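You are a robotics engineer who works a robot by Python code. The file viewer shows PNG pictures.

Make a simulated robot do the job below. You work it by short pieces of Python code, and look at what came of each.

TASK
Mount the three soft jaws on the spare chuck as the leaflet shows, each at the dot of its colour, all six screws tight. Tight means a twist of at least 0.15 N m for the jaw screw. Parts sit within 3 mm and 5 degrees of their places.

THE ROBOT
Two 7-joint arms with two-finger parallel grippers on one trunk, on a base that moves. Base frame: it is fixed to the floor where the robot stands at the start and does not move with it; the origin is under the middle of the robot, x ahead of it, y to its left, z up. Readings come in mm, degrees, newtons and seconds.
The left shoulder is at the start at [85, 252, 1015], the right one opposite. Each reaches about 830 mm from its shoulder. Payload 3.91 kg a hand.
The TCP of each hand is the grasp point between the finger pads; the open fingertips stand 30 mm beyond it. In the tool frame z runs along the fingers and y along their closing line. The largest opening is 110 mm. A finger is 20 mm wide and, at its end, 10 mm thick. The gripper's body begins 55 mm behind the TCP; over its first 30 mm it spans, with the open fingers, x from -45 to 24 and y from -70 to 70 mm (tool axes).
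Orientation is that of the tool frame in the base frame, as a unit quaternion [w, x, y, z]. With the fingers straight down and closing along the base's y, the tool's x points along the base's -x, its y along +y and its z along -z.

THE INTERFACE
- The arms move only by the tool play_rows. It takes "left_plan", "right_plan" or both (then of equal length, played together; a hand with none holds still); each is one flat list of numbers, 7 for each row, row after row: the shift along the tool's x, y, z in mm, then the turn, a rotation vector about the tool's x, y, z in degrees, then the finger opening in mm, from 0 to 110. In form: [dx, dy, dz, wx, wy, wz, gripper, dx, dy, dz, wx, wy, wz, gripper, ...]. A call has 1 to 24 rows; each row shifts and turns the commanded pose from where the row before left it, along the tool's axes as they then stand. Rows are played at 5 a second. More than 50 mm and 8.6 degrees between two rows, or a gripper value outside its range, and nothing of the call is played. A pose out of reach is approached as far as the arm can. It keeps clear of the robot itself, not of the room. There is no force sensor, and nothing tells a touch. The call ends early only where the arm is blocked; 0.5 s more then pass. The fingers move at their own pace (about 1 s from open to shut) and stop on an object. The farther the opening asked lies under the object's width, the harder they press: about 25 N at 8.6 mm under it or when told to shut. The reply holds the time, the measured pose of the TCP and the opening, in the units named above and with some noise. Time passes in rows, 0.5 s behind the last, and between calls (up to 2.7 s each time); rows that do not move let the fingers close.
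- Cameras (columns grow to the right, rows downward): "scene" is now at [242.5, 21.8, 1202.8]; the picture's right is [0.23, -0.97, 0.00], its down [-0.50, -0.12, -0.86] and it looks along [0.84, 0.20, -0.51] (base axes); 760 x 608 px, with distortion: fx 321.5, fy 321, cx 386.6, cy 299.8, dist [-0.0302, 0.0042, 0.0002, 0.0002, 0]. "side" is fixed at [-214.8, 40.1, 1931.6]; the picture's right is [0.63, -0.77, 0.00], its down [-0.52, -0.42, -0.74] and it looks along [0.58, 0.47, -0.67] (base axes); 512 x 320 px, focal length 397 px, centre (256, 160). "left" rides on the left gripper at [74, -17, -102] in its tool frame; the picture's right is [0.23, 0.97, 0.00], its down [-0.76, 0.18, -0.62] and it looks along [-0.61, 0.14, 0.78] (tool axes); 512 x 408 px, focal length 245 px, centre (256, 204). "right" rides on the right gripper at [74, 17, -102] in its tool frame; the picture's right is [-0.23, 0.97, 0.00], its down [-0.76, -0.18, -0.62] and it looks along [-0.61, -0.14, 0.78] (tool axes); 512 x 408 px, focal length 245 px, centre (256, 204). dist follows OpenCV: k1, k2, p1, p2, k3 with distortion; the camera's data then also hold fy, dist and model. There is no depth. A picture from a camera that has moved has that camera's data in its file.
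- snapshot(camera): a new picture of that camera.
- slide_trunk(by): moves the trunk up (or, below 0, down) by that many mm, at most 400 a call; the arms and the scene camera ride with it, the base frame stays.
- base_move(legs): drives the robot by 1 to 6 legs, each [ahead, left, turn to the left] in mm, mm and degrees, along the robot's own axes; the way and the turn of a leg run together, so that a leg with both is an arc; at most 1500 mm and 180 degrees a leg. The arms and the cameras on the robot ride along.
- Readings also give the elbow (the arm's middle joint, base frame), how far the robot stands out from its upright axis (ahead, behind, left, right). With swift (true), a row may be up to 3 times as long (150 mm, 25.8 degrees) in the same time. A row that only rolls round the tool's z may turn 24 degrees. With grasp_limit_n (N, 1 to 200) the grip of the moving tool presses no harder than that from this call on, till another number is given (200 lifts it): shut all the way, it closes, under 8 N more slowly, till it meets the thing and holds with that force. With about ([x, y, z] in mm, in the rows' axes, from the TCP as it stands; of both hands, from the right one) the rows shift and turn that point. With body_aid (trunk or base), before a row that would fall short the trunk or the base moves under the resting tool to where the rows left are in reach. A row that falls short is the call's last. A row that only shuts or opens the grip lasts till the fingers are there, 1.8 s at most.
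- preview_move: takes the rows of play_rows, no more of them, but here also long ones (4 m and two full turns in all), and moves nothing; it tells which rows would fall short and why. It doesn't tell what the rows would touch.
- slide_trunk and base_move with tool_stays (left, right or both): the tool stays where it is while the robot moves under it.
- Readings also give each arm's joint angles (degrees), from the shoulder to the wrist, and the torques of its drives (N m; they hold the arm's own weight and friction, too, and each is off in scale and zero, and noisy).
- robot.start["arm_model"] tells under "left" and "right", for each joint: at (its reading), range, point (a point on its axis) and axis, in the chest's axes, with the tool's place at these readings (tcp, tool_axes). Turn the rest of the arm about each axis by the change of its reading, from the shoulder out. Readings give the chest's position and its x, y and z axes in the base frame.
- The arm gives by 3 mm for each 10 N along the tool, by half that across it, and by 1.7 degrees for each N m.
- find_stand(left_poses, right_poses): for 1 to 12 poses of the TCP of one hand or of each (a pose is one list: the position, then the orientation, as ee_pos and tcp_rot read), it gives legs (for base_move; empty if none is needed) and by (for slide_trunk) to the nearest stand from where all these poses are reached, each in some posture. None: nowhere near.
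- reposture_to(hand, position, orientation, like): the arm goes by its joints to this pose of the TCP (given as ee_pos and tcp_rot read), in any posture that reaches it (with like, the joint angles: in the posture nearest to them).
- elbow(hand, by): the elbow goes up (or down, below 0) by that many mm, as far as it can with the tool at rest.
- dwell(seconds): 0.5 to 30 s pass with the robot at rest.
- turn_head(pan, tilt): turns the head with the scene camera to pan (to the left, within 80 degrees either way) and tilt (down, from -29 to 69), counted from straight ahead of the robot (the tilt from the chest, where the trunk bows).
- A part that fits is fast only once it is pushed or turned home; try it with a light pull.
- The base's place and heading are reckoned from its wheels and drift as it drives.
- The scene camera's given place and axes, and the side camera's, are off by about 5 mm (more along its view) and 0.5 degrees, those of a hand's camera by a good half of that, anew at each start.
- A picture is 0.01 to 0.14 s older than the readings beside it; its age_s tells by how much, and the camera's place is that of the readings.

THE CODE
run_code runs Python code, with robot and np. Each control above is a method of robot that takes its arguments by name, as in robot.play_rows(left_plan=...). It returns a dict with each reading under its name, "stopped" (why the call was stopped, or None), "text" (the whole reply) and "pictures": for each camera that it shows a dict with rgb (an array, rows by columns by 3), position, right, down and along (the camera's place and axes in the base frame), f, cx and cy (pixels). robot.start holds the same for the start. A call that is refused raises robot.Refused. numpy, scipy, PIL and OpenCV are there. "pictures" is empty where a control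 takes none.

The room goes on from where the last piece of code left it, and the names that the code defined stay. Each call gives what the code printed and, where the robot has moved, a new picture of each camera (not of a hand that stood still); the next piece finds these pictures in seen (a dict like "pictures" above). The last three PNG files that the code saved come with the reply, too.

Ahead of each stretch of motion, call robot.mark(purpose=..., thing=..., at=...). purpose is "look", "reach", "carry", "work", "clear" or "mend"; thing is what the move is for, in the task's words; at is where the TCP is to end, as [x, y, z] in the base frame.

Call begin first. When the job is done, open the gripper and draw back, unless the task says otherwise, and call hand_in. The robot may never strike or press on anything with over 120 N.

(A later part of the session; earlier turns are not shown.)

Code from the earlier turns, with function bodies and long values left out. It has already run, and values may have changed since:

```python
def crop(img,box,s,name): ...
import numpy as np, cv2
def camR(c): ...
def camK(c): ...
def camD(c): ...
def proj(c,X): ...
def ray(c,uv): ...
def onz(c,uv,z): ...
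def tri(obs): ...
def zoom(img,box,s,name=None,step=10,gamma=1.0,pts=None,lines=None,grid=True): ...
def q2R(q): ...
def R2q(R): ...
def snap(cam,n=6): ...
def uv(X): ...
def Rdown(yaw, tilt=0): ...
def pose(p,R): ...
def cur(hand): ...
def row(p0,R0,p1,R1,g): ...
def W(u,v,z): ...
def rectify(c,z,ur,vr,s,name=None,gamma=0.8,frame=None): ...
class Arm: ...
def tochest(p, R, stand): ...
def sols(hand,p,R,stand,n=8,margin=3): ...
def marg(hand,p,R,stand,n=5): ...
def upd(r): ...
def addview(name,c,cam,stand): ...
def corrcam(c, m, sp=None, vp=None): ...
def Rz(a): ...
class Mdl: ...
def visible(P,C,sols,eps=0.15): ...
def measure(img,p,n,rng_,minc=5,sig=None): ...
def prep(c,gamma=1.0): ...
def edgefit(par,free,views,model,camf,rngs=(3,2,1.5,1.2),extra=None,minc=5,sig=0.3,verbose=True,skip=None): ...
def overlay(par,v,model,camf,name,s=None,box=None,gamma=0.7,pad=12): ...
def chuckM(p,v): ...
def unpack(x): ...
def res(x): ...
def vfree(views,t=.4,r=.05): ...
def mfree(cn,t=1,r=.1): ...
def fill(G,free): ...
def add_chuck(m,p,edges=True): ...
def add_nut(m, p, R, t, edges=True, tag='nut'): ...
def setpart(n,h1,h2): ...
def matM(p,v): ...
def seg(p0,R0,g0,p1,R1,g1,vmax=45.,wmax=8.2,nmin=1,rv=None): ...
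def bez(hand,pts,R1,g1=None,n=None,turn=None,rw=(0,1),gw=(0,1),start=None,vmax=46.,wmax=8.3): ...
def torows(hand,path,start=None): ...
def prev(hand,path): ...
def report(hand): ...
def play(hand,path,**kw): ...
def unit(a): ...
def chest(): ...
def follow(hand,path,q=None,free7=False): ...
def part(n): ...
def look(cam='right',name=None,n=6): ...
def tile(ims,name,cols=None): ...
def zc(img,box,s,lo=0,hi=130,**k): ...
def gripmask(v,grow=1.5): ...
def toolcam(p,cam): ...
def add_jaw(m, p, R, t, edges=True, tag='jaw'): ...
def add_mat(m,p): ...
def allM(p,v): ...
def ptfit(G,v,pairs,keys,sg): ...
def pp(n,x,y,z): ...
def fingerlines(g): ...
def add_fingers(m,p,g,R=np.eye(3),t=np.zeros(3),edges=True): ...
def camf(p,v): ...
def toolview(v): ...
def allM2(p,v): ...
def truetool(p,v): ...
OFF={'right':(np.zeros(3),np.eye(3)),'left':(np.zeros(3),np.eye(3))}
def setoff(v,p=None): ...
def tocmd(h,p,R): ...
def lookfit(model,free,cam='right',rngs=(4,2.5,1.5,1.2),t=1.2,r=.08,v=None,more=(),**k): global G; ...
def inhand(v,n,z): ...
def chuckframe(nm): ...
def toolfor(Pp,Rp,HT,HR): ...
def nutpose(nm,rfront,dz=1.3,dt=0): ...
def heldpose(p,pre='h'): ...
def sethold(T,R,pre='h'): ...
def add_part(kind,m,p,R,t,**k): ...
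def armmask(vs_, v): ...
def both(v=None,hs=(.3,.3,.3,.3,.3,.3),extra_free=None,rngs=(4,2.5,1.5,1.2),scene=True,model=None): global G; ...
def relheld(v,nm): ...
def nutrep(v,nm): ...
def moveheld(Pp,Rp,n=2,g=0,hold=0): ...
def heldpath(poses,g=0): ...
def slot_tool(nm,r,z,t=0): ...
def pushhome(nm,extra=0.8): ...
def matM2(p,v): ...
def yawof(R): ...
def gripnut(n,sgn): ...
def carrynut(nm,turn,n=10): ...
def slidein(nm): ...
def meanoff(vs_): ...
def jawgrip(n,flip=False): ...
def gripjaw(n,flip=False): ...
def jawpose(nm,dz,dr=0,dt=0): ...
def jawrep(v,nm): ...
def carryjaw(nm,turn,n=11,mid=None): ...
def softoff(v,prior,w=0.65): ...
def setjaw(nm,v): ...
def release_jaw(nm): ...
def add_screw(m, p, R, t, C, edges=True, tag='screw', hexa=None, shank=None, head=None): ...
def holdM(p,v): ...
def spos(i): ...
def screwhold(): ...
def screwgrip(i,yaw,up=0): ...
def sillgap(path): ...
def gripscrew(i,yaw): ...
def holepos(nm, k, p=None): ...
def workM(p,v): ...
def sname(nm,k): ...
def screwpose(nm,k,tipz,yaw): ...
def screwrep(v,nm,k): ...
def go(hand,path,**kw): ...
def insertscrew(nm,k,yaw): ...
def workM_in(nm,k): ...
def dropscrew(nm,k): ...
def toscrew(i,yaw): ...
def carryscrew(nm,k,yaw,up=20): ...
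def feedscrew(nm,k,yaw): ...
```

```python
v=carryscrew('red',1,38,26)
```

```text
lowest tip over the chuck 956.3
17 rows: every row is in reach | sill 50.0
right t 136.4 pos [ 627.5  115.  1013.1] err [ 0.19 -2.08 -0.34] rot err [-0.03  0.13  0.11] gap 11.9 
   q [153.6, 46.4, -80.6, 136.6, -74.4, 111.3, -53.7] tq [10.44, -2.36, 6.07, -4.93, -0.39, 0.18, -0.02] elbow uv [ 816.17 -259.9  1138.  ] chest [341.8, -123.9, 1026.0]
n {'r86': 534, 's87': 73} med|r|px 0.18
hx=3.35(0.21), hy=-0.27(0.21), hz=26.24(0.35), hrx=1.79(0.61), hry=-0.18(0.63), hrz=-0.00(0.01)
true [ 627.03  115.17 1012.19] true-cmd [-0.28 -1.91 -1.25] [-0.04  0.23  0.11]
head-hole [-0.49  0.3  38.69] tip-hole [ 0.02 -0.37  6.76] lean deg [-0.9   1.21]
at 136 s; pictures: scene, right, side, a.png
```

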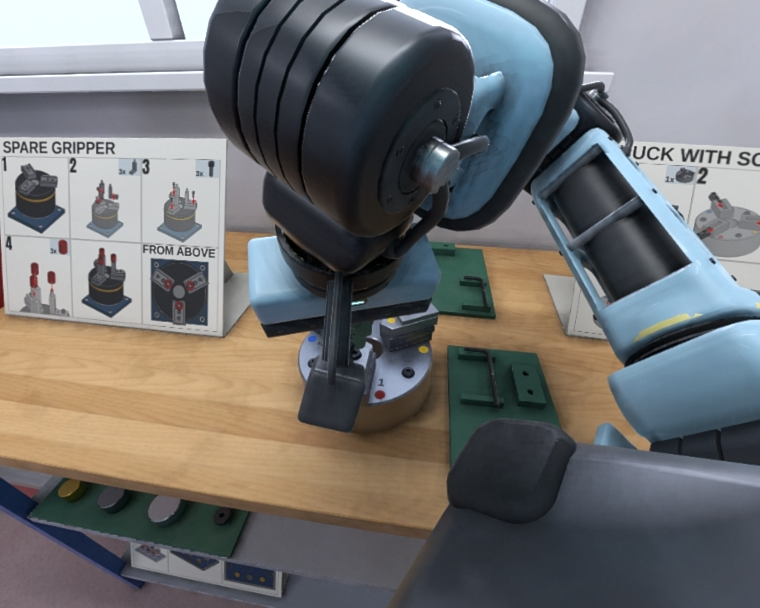

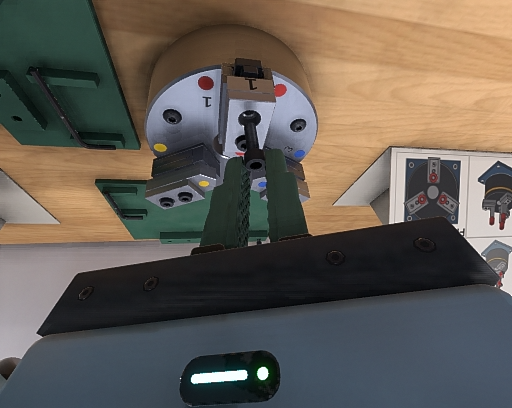

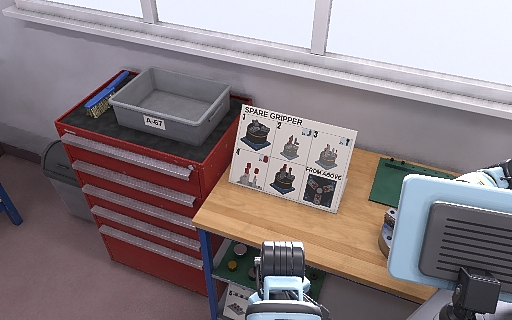

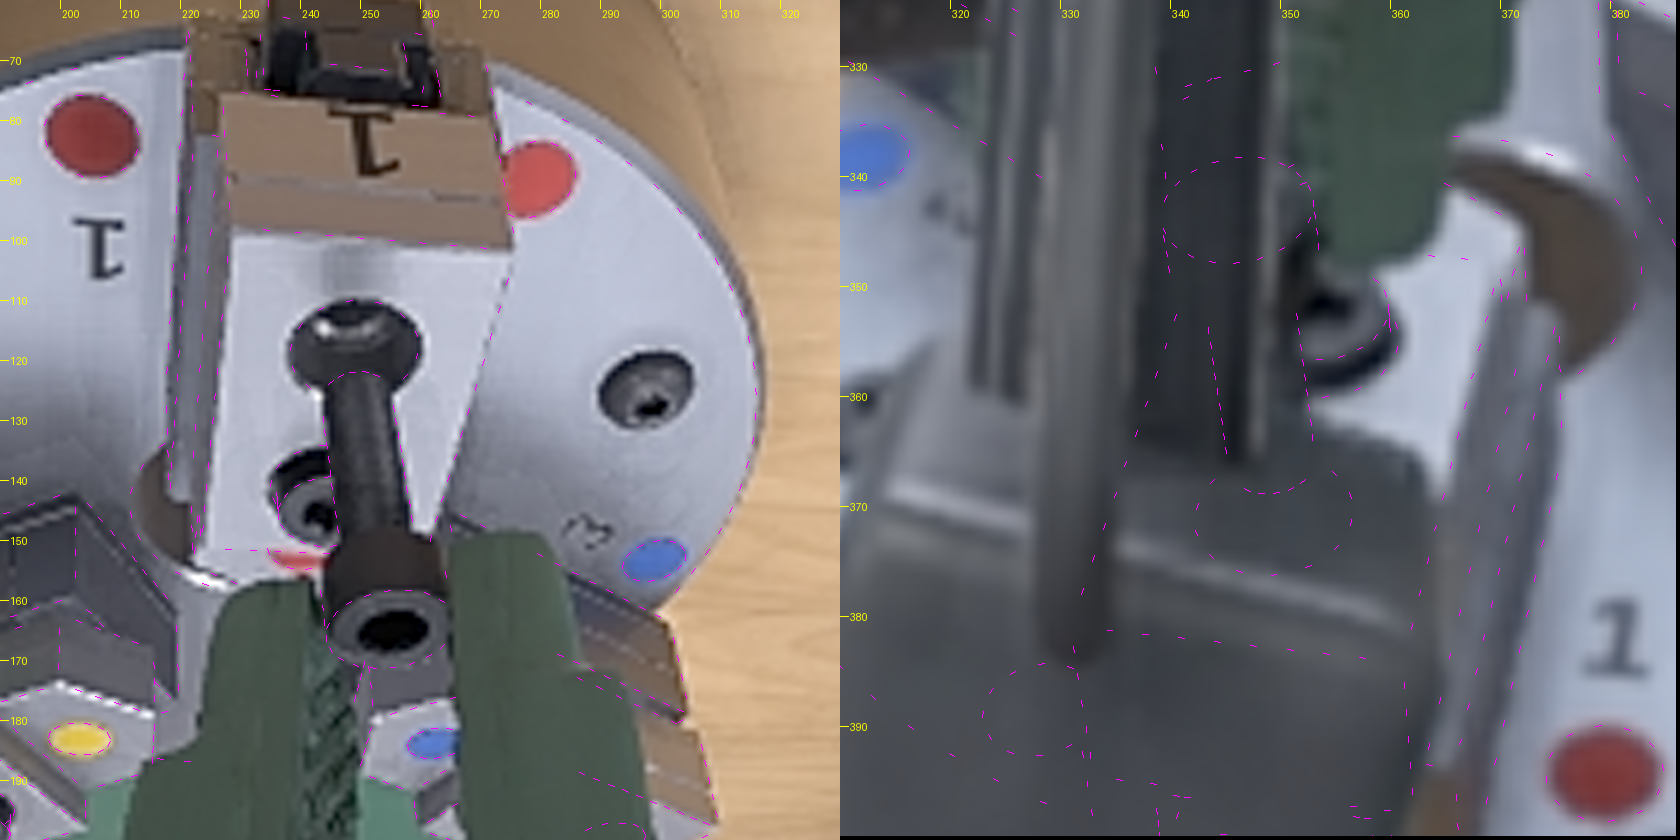

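```python
feedscrew('red',1,38)
```

```text
6 rows: every row is in reach | sill 482.0
right t 138.0 pos [629.5 114.5 993.6] err [ 1.25 -1.67 -1.59] rot err [ 0.05  0.23 -0.02] gap 11.9 
   q [151.2, 47.9, -81.0, 139.5, -77.5, 109.2, -52.6] tq [10.63, -2.12, 6.39, -4.13, -0.38, 0.2, 0.0] elbow uv [ 823.3  -264.32 1128.4 ] chest [341.6, -123.9, 1026.0]
n {'r88': 451} med|r|px 0.18
hx=3.33(0.15), hy=-0.26(0.09), hz=26.24(0.25), hrx=1.75(0.28), hry=-0.23(0.82), hrz=-0.00(0.01)
true [627.52 114.58 993.38] true-cmd [-0.73 -1.59 -1.81] [-0.12  0.34 -0.02]
head-hole [-0.49  0.29 19.88] tip-hole [ -0.54   0.27 -12.07] lean deg [0.09 0.02]
3 rows: every row is in reach | sill 482.0
right t 138.9 pos [630.4 114.4 984.5] err [ 1.69 -1.46 -1.25] rot err [0.06 0.3  0.34] gap 11.9 
   q [150.1, 48.3, -81.4, 140.7, -78.7, 108.7, -52.5] tq [10.53, -2.41, 5.45, -3.88, -0.45, 0.1, 0.0] elbow uv [ 825.45 -263.4  1121.4 ] chest [341.6, -123.9, 1026.0]
at 139 s; pictures: scene, right, side, a.png
```

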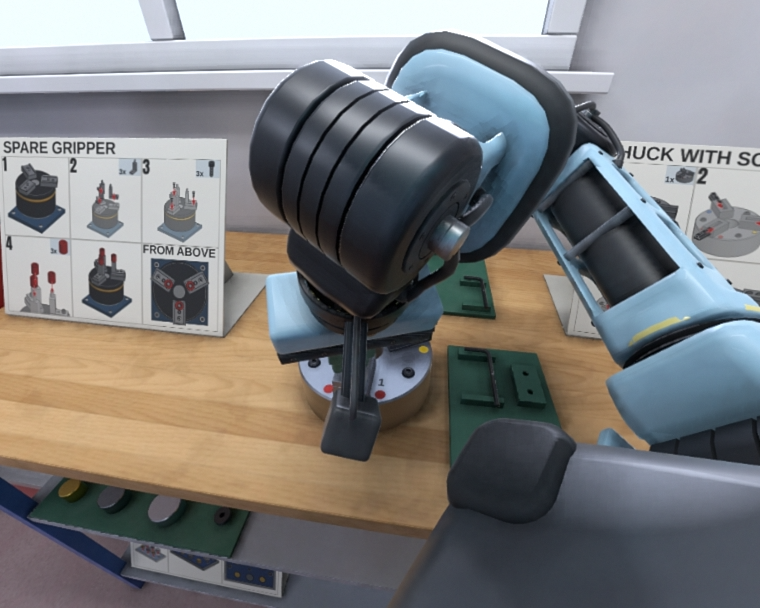

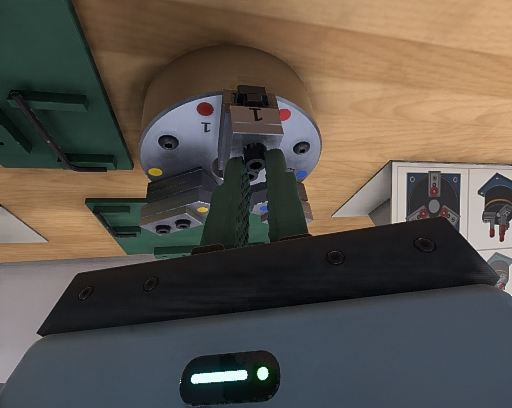

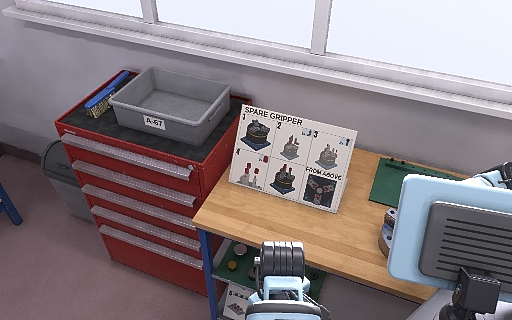

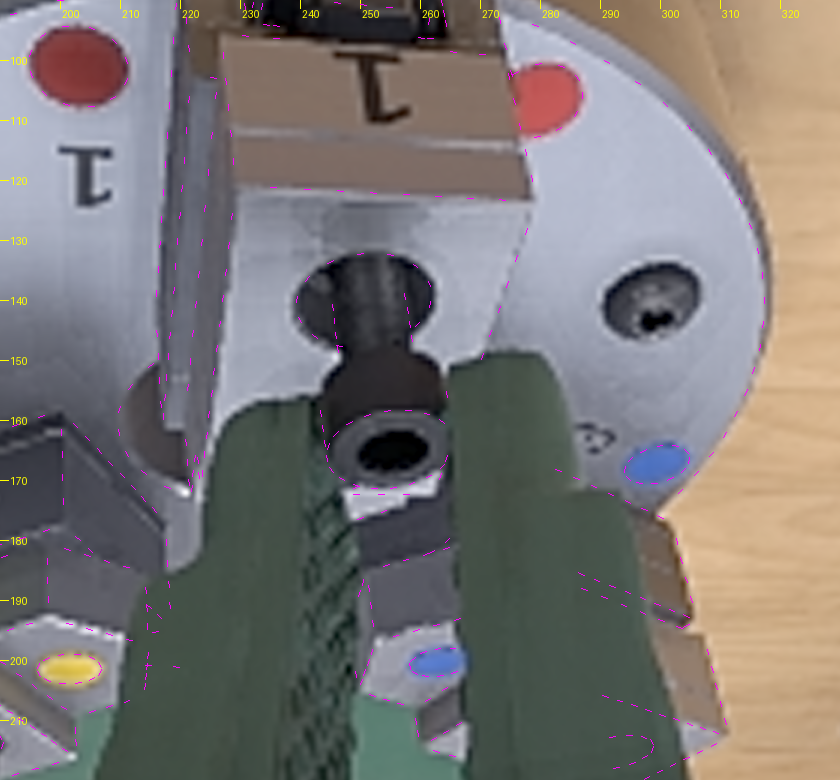

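```python
v=dropscrew('red',1)
```

```text
right t 140.4 pos [ 629.5  112.7 1003.4] err [ 0.79 -3.16 -0.35] rot err [-0.09  0.36  0.33] gap 24.3 
   q [151.7, 48.0, -79.7, 138.8, -76.2, 110.1, -53.7] tq [10.45, -3.04, 6.01, -3.46, -0.38, 0.23, 0.01] elbow uv [ 822.88 -266.08 1128.8 ] chest [341.6, -123.9, 1026.0]
n {'r89': 536, 's90': 44} med|r|px 0.18
wro_x=0.01(0.26), wro_y=0.05(0.20), wro_z=4.33(0.33), jr_r=66.04(0.14), jr_t=0.30(0.09), jr_a=0.24(0.19)
true [ 628.34  113.44 1002.64] true-cmd [-0.37 -2.43 -1.1 ] [-0.1   0.47  0.36]
at 140 s; pictures: scene, right, side, b.png
```

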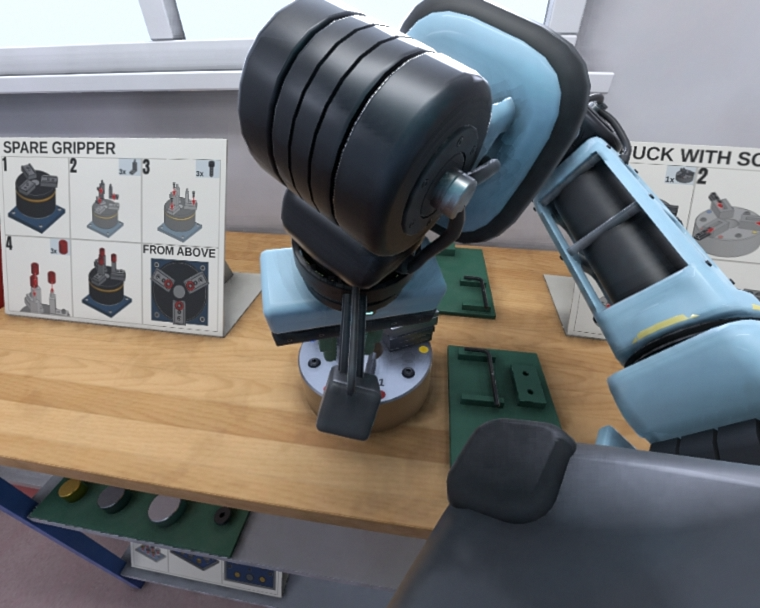

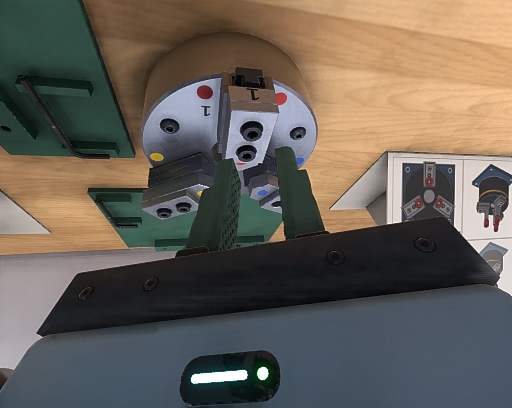

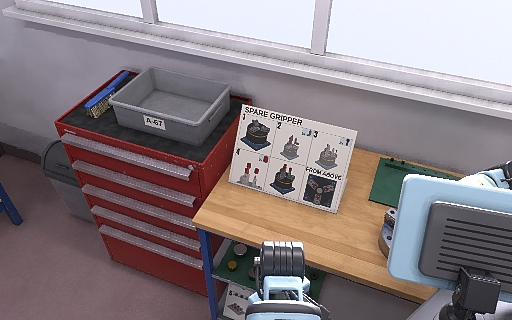

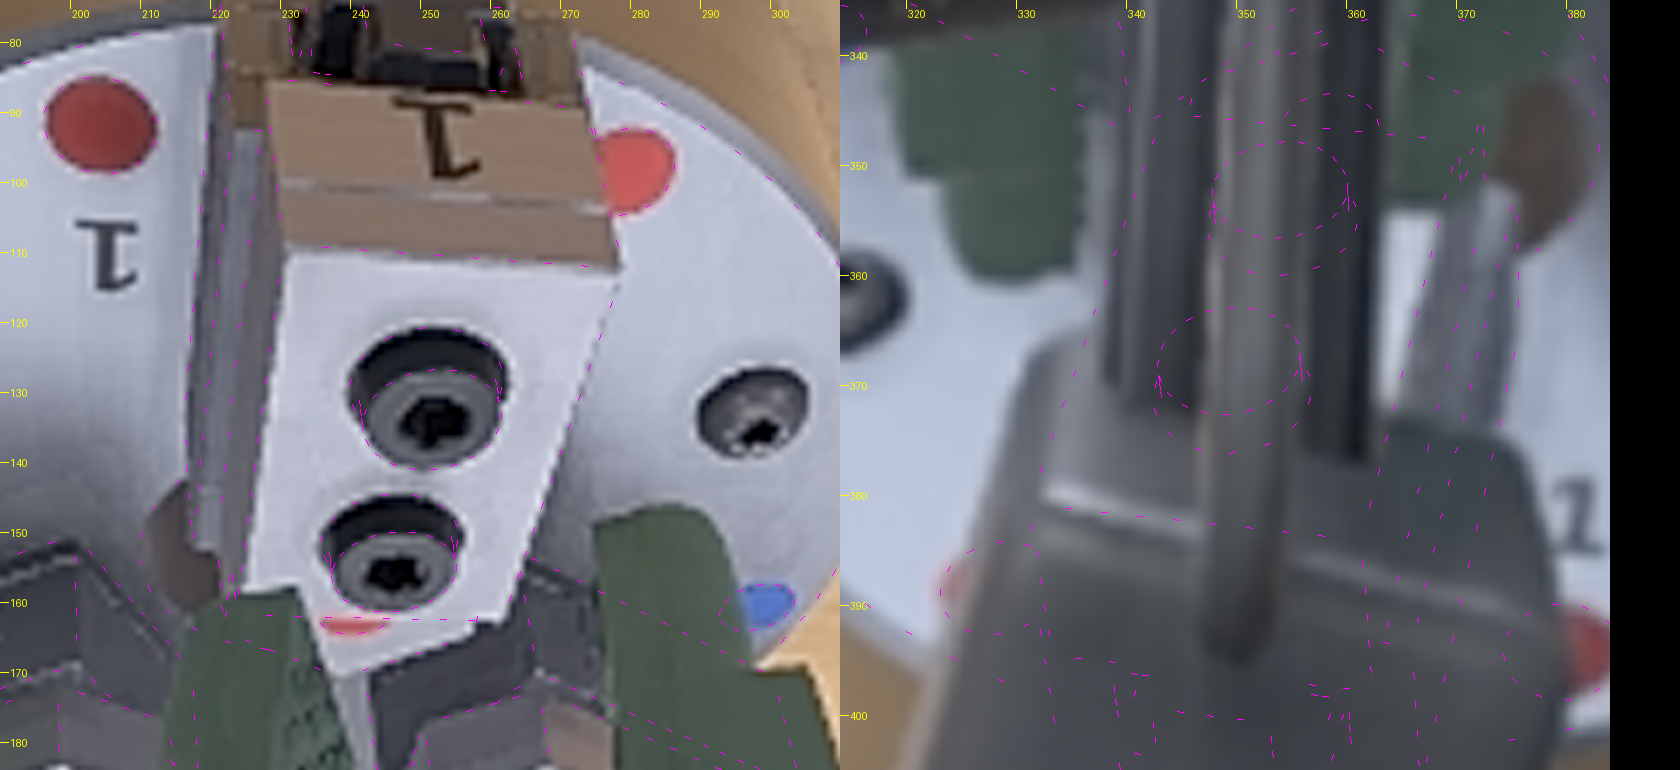

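```python
toscrew(2,42)
```

```text
13 rows: every row is in reach | sill 54.0
right t 143.6 pos [1044.8  291.6  932.3] err [-1.1  -3.2  -1.41] rot err [0.38 0.14 0.01] gap 24.3 
   q [132.9, 59.5, -87.1, 63.2, -105.6, 80.4, -142.8] tq [15.92, -3.11, 7.09, -0.38, -0.27, -0.38, -0.03] elbow uv [ 847.95 -310.8  1045.3 ] chest [342.3, -123.1, 1028.8]
n {'r91': 89} med|r|px 0.19
s2x=1052.38(0.17), s2y=297.97(0.19), _r91_0=-0.62(0.29), _r91_1=-0.99(0.27), _r91_2=0.26(0.57), _r91_3=-0.02(0.08), _r91_4=0.00(0.07), _r91_5=0.03(0.05)
true [1045.59  292.55  931.75] true-cmd [-0.31 -2.24 -1.95] [ 0.25  0.24 -0.03]
at 144 s; pictures: scene, right, side, a.png
```

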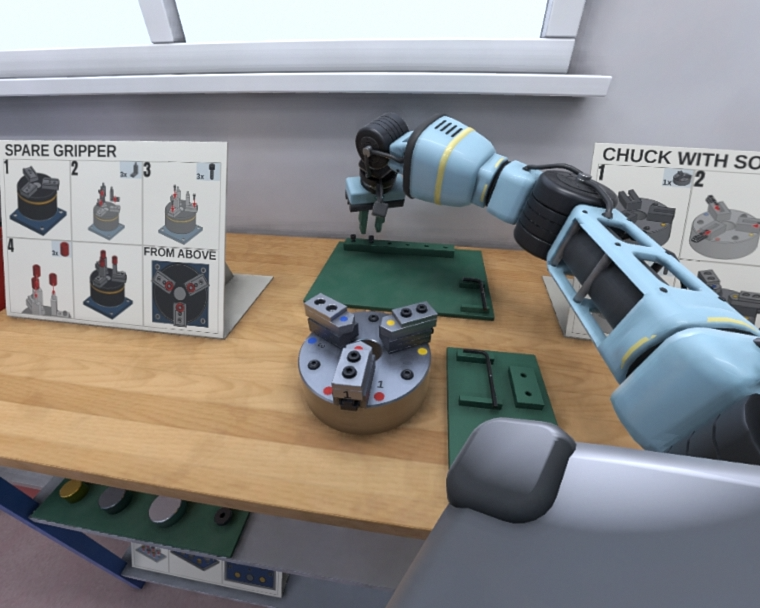

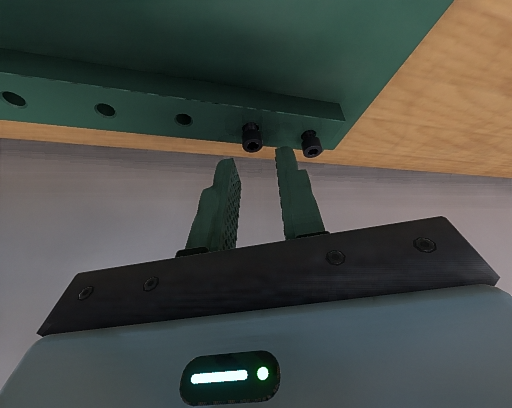

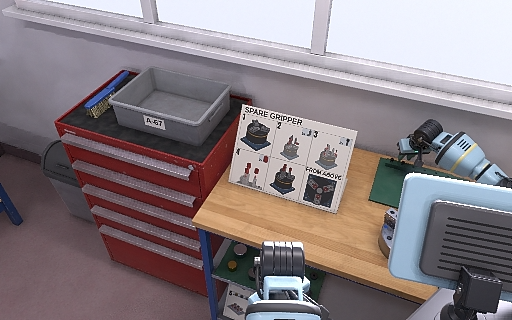

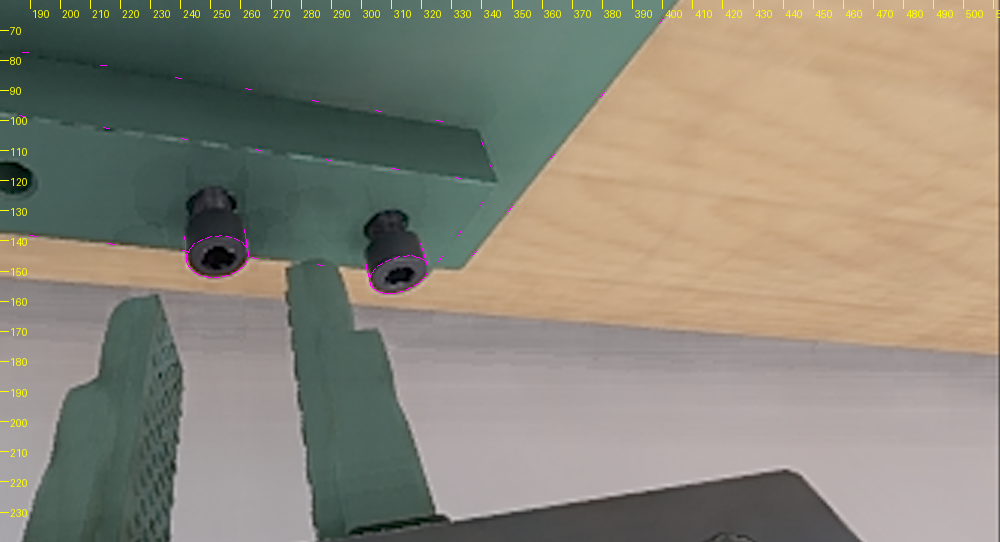

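```python
gripscrew(2,42)
```

```text
right t 145.0 pos [1045.5  294.1  915.4] err [-1.14 -0.66 -1.61] rot err [-0.01  0.13 -0.06] gap 12.3 
   q [131.3, 59.3, -87.5, 63.1, -106.0, 79.0, -142.4] tq [16.65, -2.13, 7.81, -0.23, -0.24, -0.26, 0.04] elbow uv [ 847.91 -304.63 1042.2 ] chest [342.5, -122.9, 1028.8]
n {'r92': 71} med|r|px 0.18
s2x=1052.36(0.27), s2y=298.17(0.32), _r92_0=0.12(0.30), _r92_1=-1.05(0.24), _r92_2=0.55(0.65), _r92_3=-0.03(0.07), _r92_4=-0.01(0.08), _r92_5=-0.02(0.05)
true [1046.17  294.53  915.48] true-cmd [-0.47 -0.23 -1.53] [0.02 0.26 0.03]
in hand [ 4.   -1.38 25.4 ] planned [ 2.89  0.   25.47]
at 145 s; pictures: scene, right, side, a.png
```

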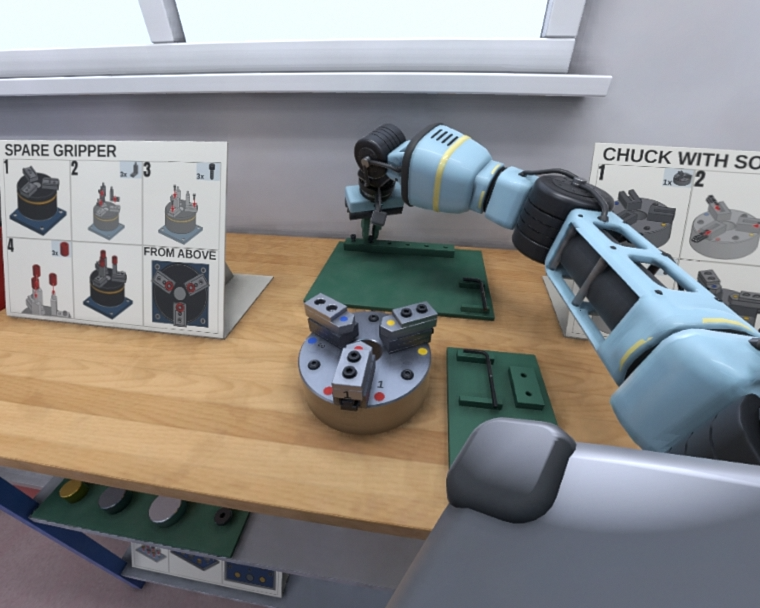

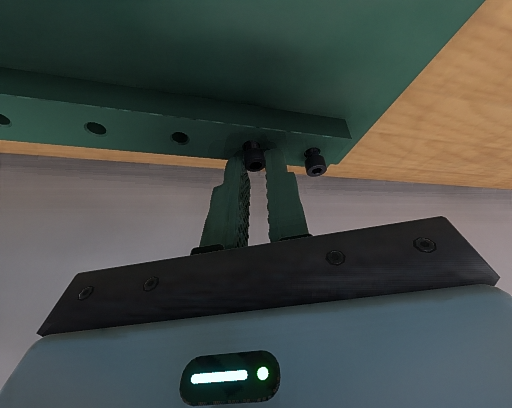

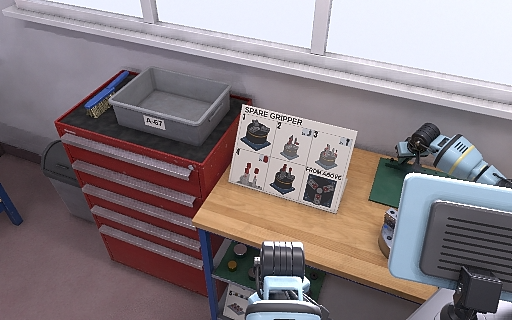

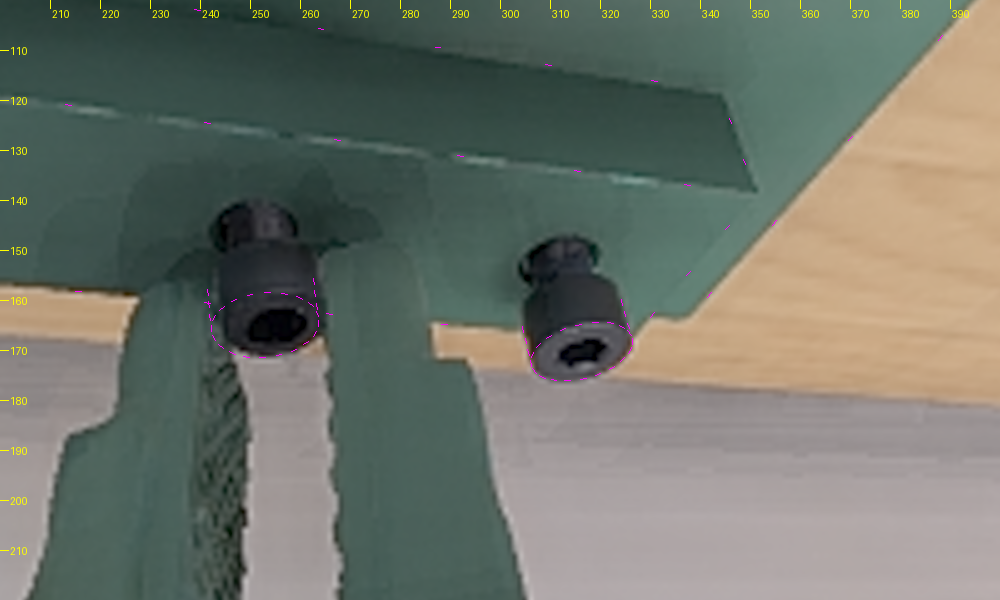

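```python
v=carryscrew('blue',1,55,20)
```

```text
lowest tip over the chuck 957.4
14 rows: every row is in reach | sill 47.0
right t 148.3 pos [ 723.3  208.2 1013.1] err [ 0.34 -3.27 -1.05] rot err [ 0.13  0.23 -0.01] gap 12.3 
   q [146.9, 57.6, -83.2, 120.7, -91.7, 102.7, -98.7] tq [12.42, -3.75, 8.0, -2.75, -0.43, -0.15, 0.0] elbow uv [ 839.62 -308.63 1091.8 ] chest [342.1, -124.5, 1026.6]
n {'r93': 315, 's94': 712} med|r|px 0.19
hx=3.93(0.21), hy=-0.32(0.19), hz=25.31(0.34), hrx=2.48(0.57), hry=0.27(0.55), hrz=-0.00(0.01)
true [ 722.72  209.04 1013.39] true-cmd [-0.25 -2.42 -0.75] [0.03 0.33 0.01]
head-hole [ 0.08 -0.61 40.54] tip-hole [ 0.83 -1.44  8.62] lean deg [-1.35  1.49]
at 148 s; pictures: scene, right, side, a.png
```

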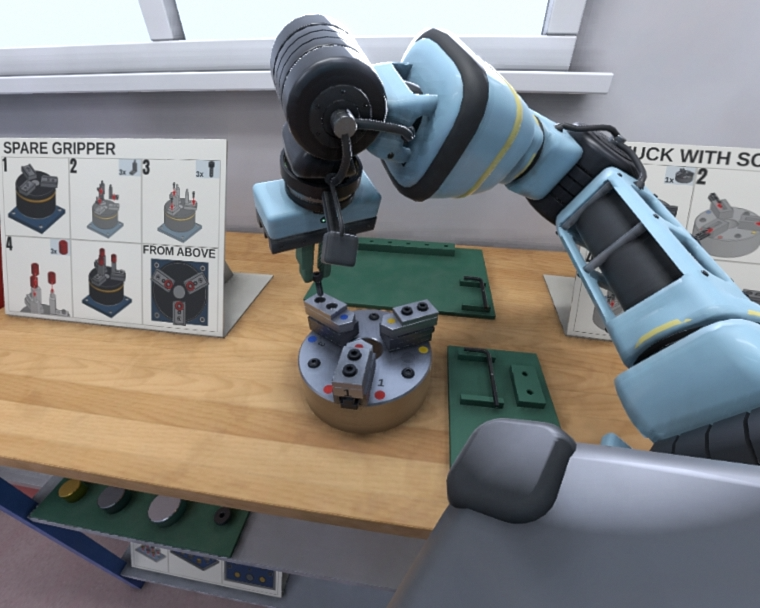

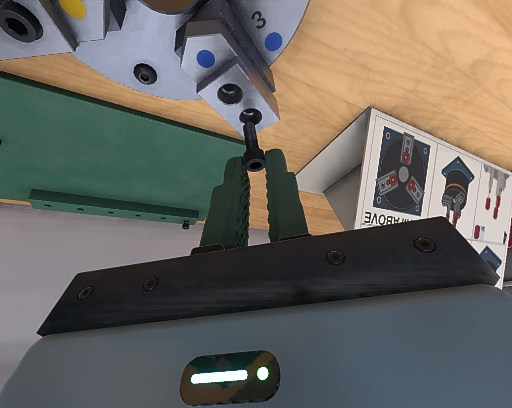

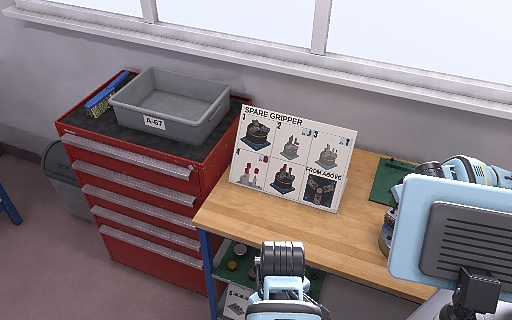

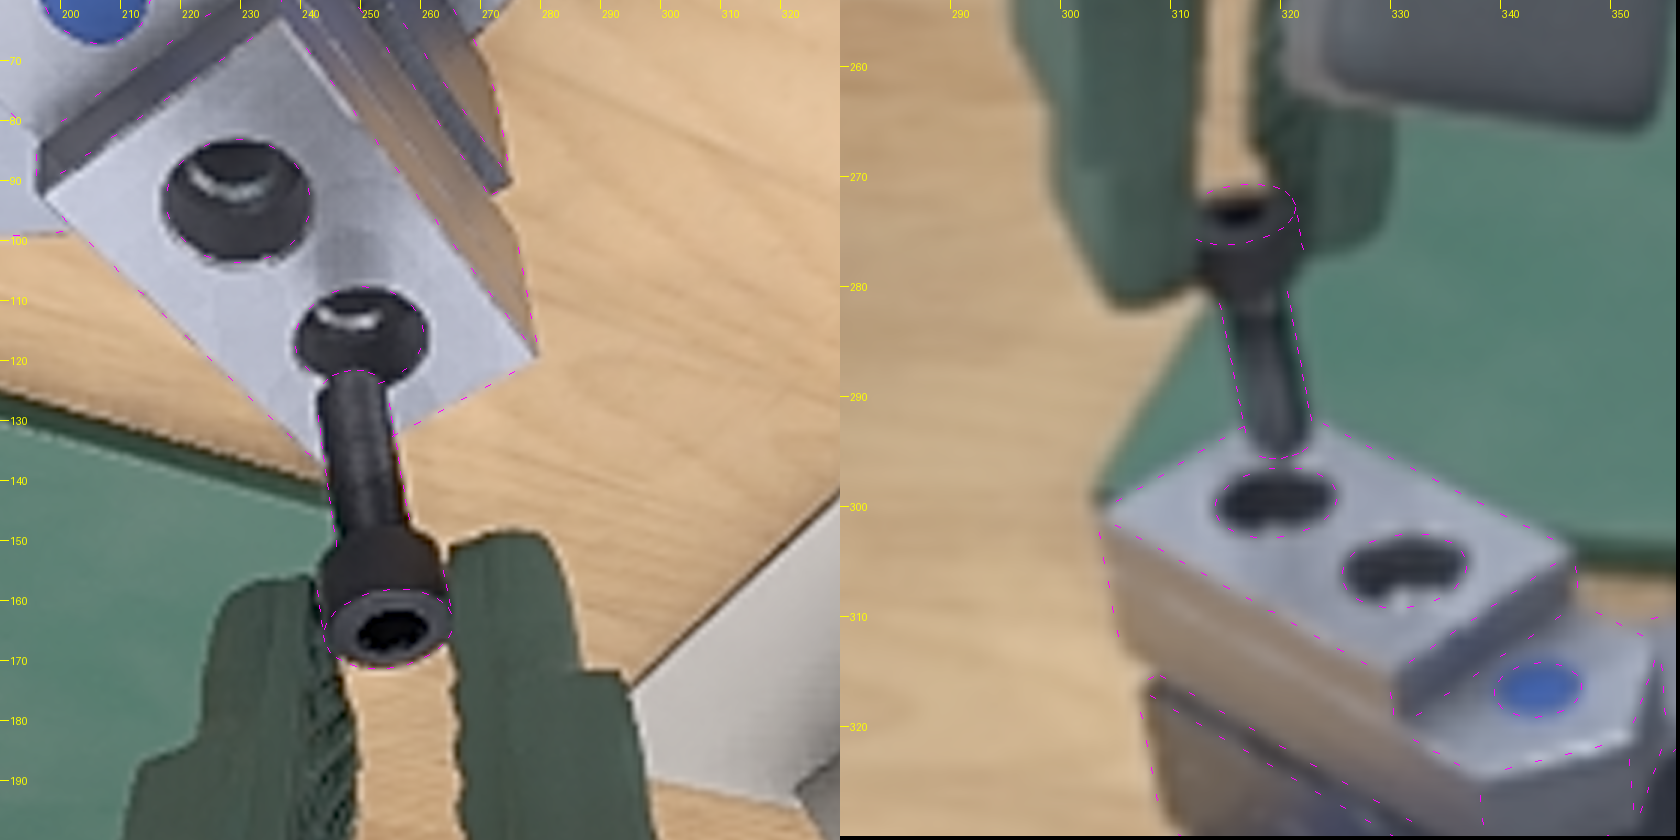

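```python
feedscrew('blue',1,55)
```

```text
6 rows: every row is in reach | sill 351.0
right t 149.9 pos [725.3 208.7 993.7] err [ 1.73 -2.67 -0.29] rot err [0.08 0.12 0.31] gap 12.3 
   q [144.2, 60.1, -83.3, 123.4, -93.9, 98.9, -98.9] tq [12.49, -3.04, 7.78, -2.72, -0.52, -0.08, 0.02] elbow uv [ 843.53 -318.98 1079.6 ] chest [342.0, -124.4, 1026.6]
n {'r95': 306} med|r|px 0.19
hx=3.92(0.14), hy=-0.33(0.09), hz=25.29(0.24), hrx=2.50(0.28), hry=0.29(0.80), hrz=-0.00(0.01)
true [723.49 208.98 992.76] true-cmd [-0.08 -2.39 -1.23] [-0.04  0.25  0.28]
head-hole [ 0.17  0.02 19.98] tip-hole [  0.22  -0.03 -11.96] lean deg [-0.09  0.09]
3 rows: every row is in reach | sill 351.0
right t 150.7 pos [724.7 209.2 983.6] err [ 1.29 -2.13 -0.85] rot err [-0.14  0.04 -0.08] gap 12.3 
   q [143.1, 60.3, -83.8, 124.2, -95.1, 98.3, -97.9] tq [12.51, -2.57, 7.66, -2.8, -0.44, -0.08, 0.02] elbow uv [ 847.13 -317.76 1076.  ] chest [342.1, -124.4, 1026.6]
at 151 s; pictures: scene, right, side, a.png
```

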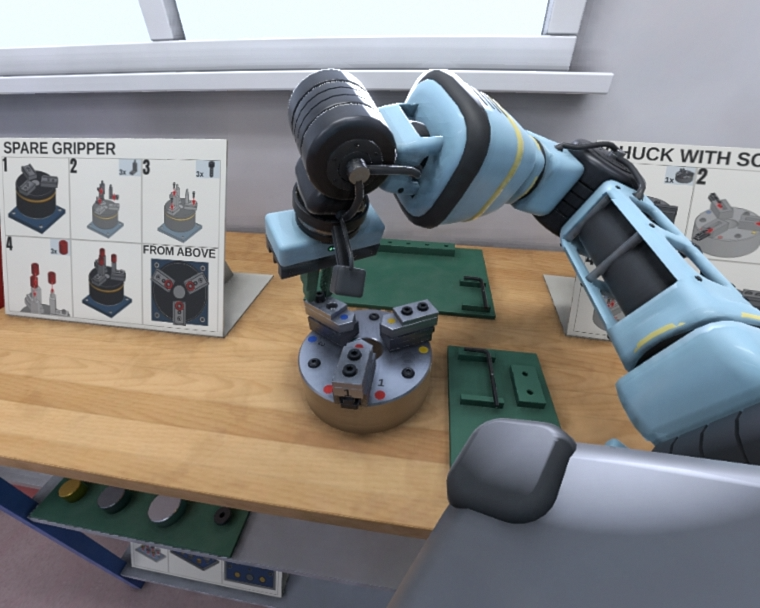

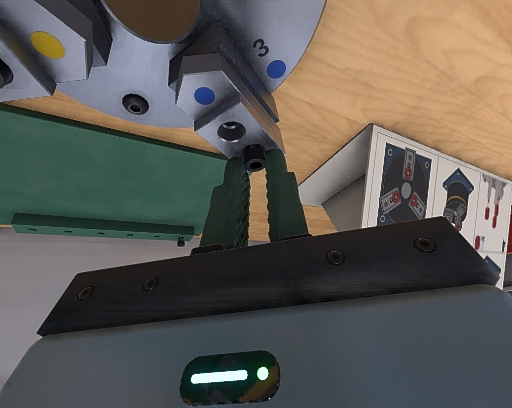

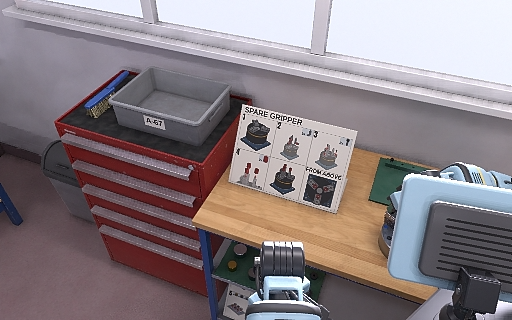

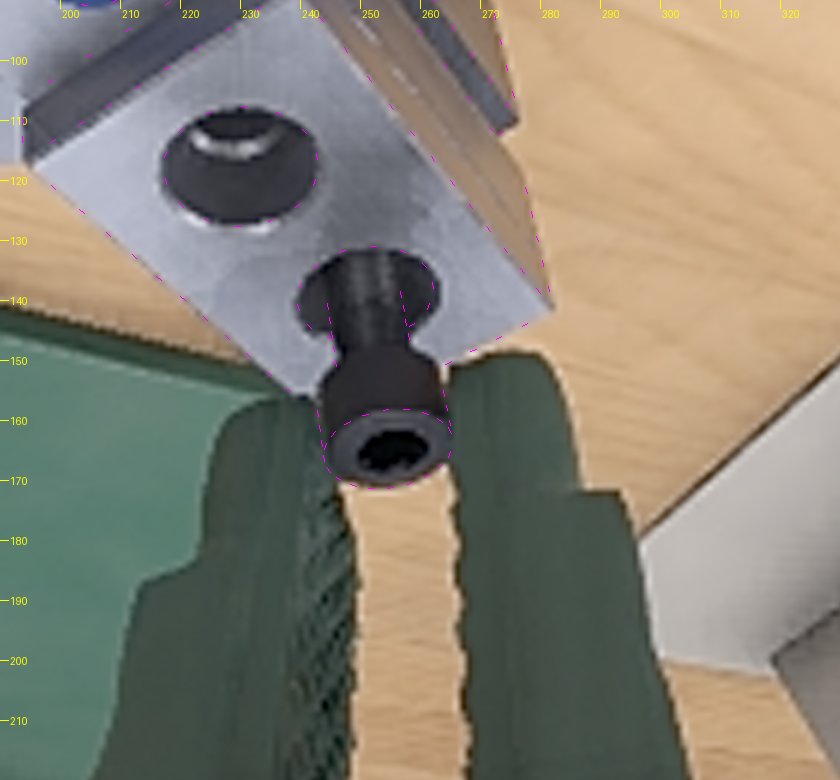

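```python
v=dropscrew('blue',1)
```

```text
right t 152.3 pos [ 723.8  208.9 1002.7] err [ 0.39 -2.43  0.25] rot err [-0.04  0.1  -0.06] gap 24.3 
   q [144.6, 59.5, -82.4, 122.6, -93.1, 100.1, -98.7] tq [12.32, -3.15, 7.75, -2.57, -0.44, -0.19, 0.0] elbow uv [ 845.37 -316.3  1083.6 ] chest [342.1, -124.4, 1026.6]
n {'r96': 319, 's97': 689} med|r|px 0.18
wbo_x=0.05(0.22), wbo_y=0.02(0.23), wbo_z=5.03(0.32), jb_r=65.77(0.07), jb_t=0.20(0.08), jb_a=-0.07(0.13)
true [ 723.35  208.88 1001.18] true-cmd [-0.06 -2.44 -1.27] [-0.16  0.16  0.02]
at 152 s; pictures: scene, right, side, b.png
```

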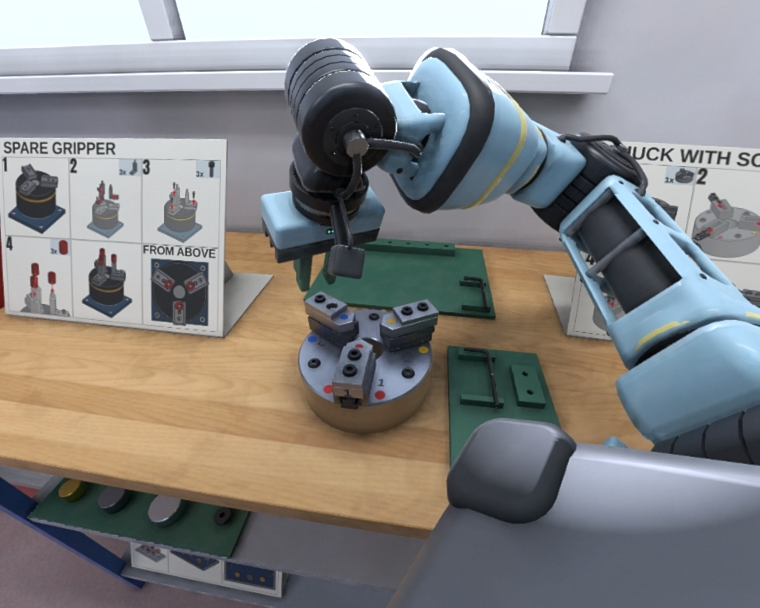

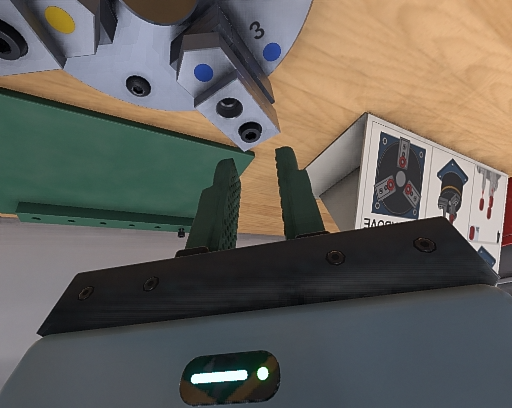

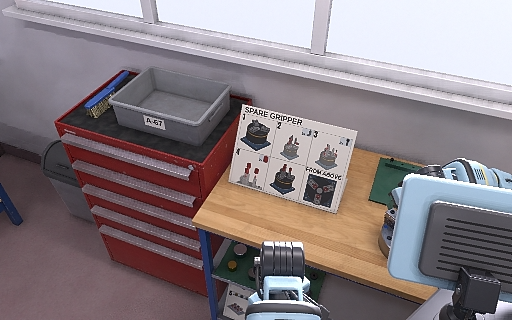

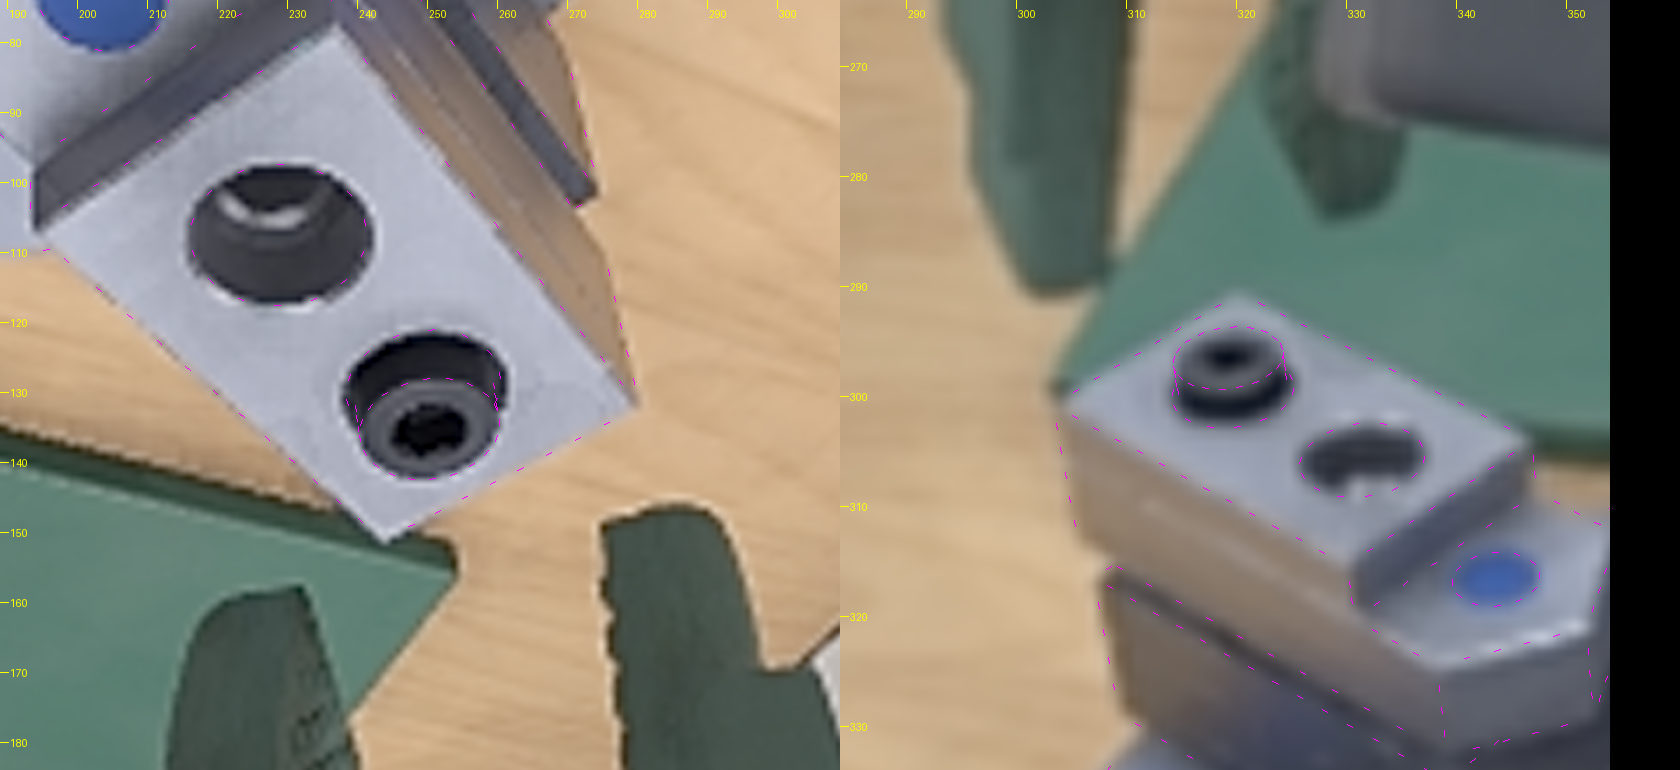

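```python
toscrew(1,45)
```

```text
10 rows: every row is in reach | sill 52.0
right t 154.8 pos [1036.5  332.8  930.1] err [ 0.65 -2.48 -2.91] rot err [0.12 0.12 0.49] gap 24.3 
   q [132.8, 51.8, -87.4, 53.0, -104.1, 78.5, -148.6] tq [18.25, -1.42, 6.77, 0.38, -0.25, -0.37, 0.02] elbow uv [ 838.97 -263.57 1049.9 ] chest [342.2, -125.0, 1027.1]
n {'r98': 56} med|r|px 0.15
s1x=1041.34(0.19), s1y=338.87(0.17), _r98_0=0.05(0.28), _r98_1=-2.07(0.31), _r98_2=0.40(0.71), _r98_3=-0.03(0.08), _r98_4=-0.00(0.08), _r98_5=-0.03(0.06)
true [1036.41  333.39  929.59] true-cmd [ 0.56 -1.89 -3.42] [0.08 0.14 0.47]
at 155 s; pictures: scene, right, side, a.png
```

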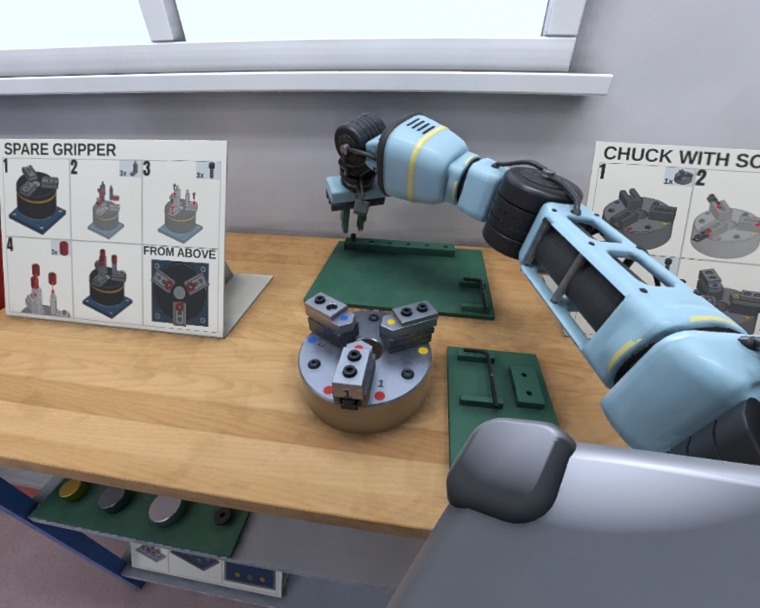

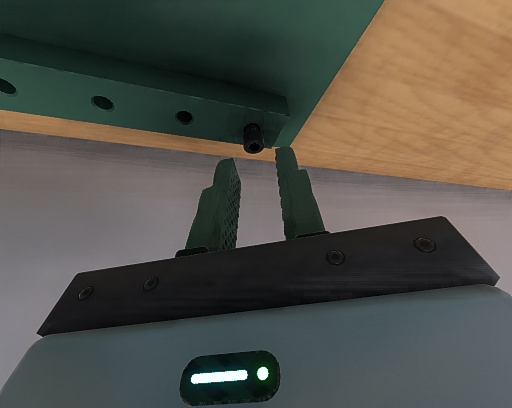

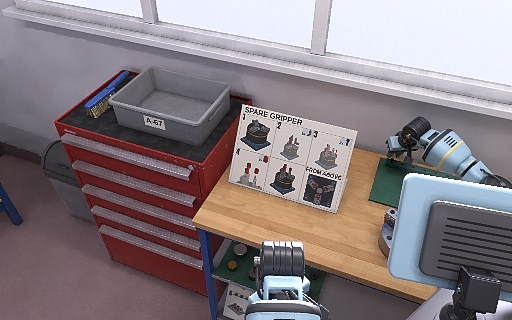

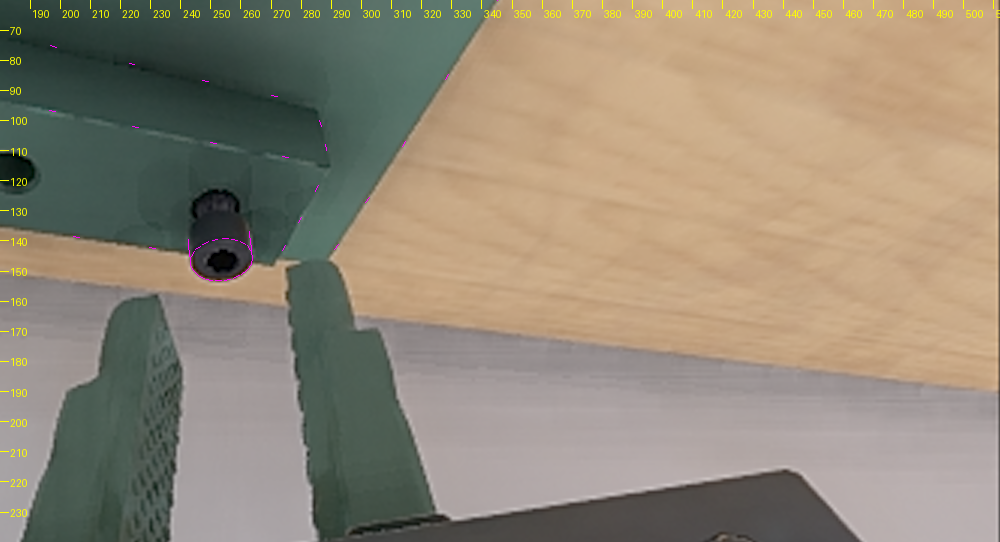

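```python
OFF['right']=(OFF['right'][0]+np.array([-.3,.6,.8]),OFF['right'][1])
gripscrew(1,45)
```

```text
right t 156.1 pos [1035.4  332.7  915.5] err [ 0.08 -1.71 -2.18] rot err [0.26 0.23 0.18] gap 12.2 
   q [131.4, 52.2, -87.7, 54.1, -104.6, 77.3, -146.7] tq [18.06, -2.19, 6.91, -0.55, -0.25, -0.28, 0.05] elbow uv [ 844.22 -264.51 1042.1 ] chest [342.1, -125.0, 1027.1]
n {'r99': 32} med|r|px 0.18
s1x=1041.39(0.34), s1y=338.98(0.34), _r99_0=-0.60(0.30), _r99_1=-0.28(0.30), _r99_2=0.81(0.85), _r99_3=-0.01(0.08), _r99_4=-0.00(0.08), _r99_5=-0.01(0.06)
true [1034.99  333.27  916.1 ] true-cmd [-0.33 -1.14 -1.57] [0.18 0.31 0.15]
in hand [ 2.93 -0.53 26.59] planned [ 2.89  0.   25.47]
at 156 s; pictures: scene, right, side, a.png
```

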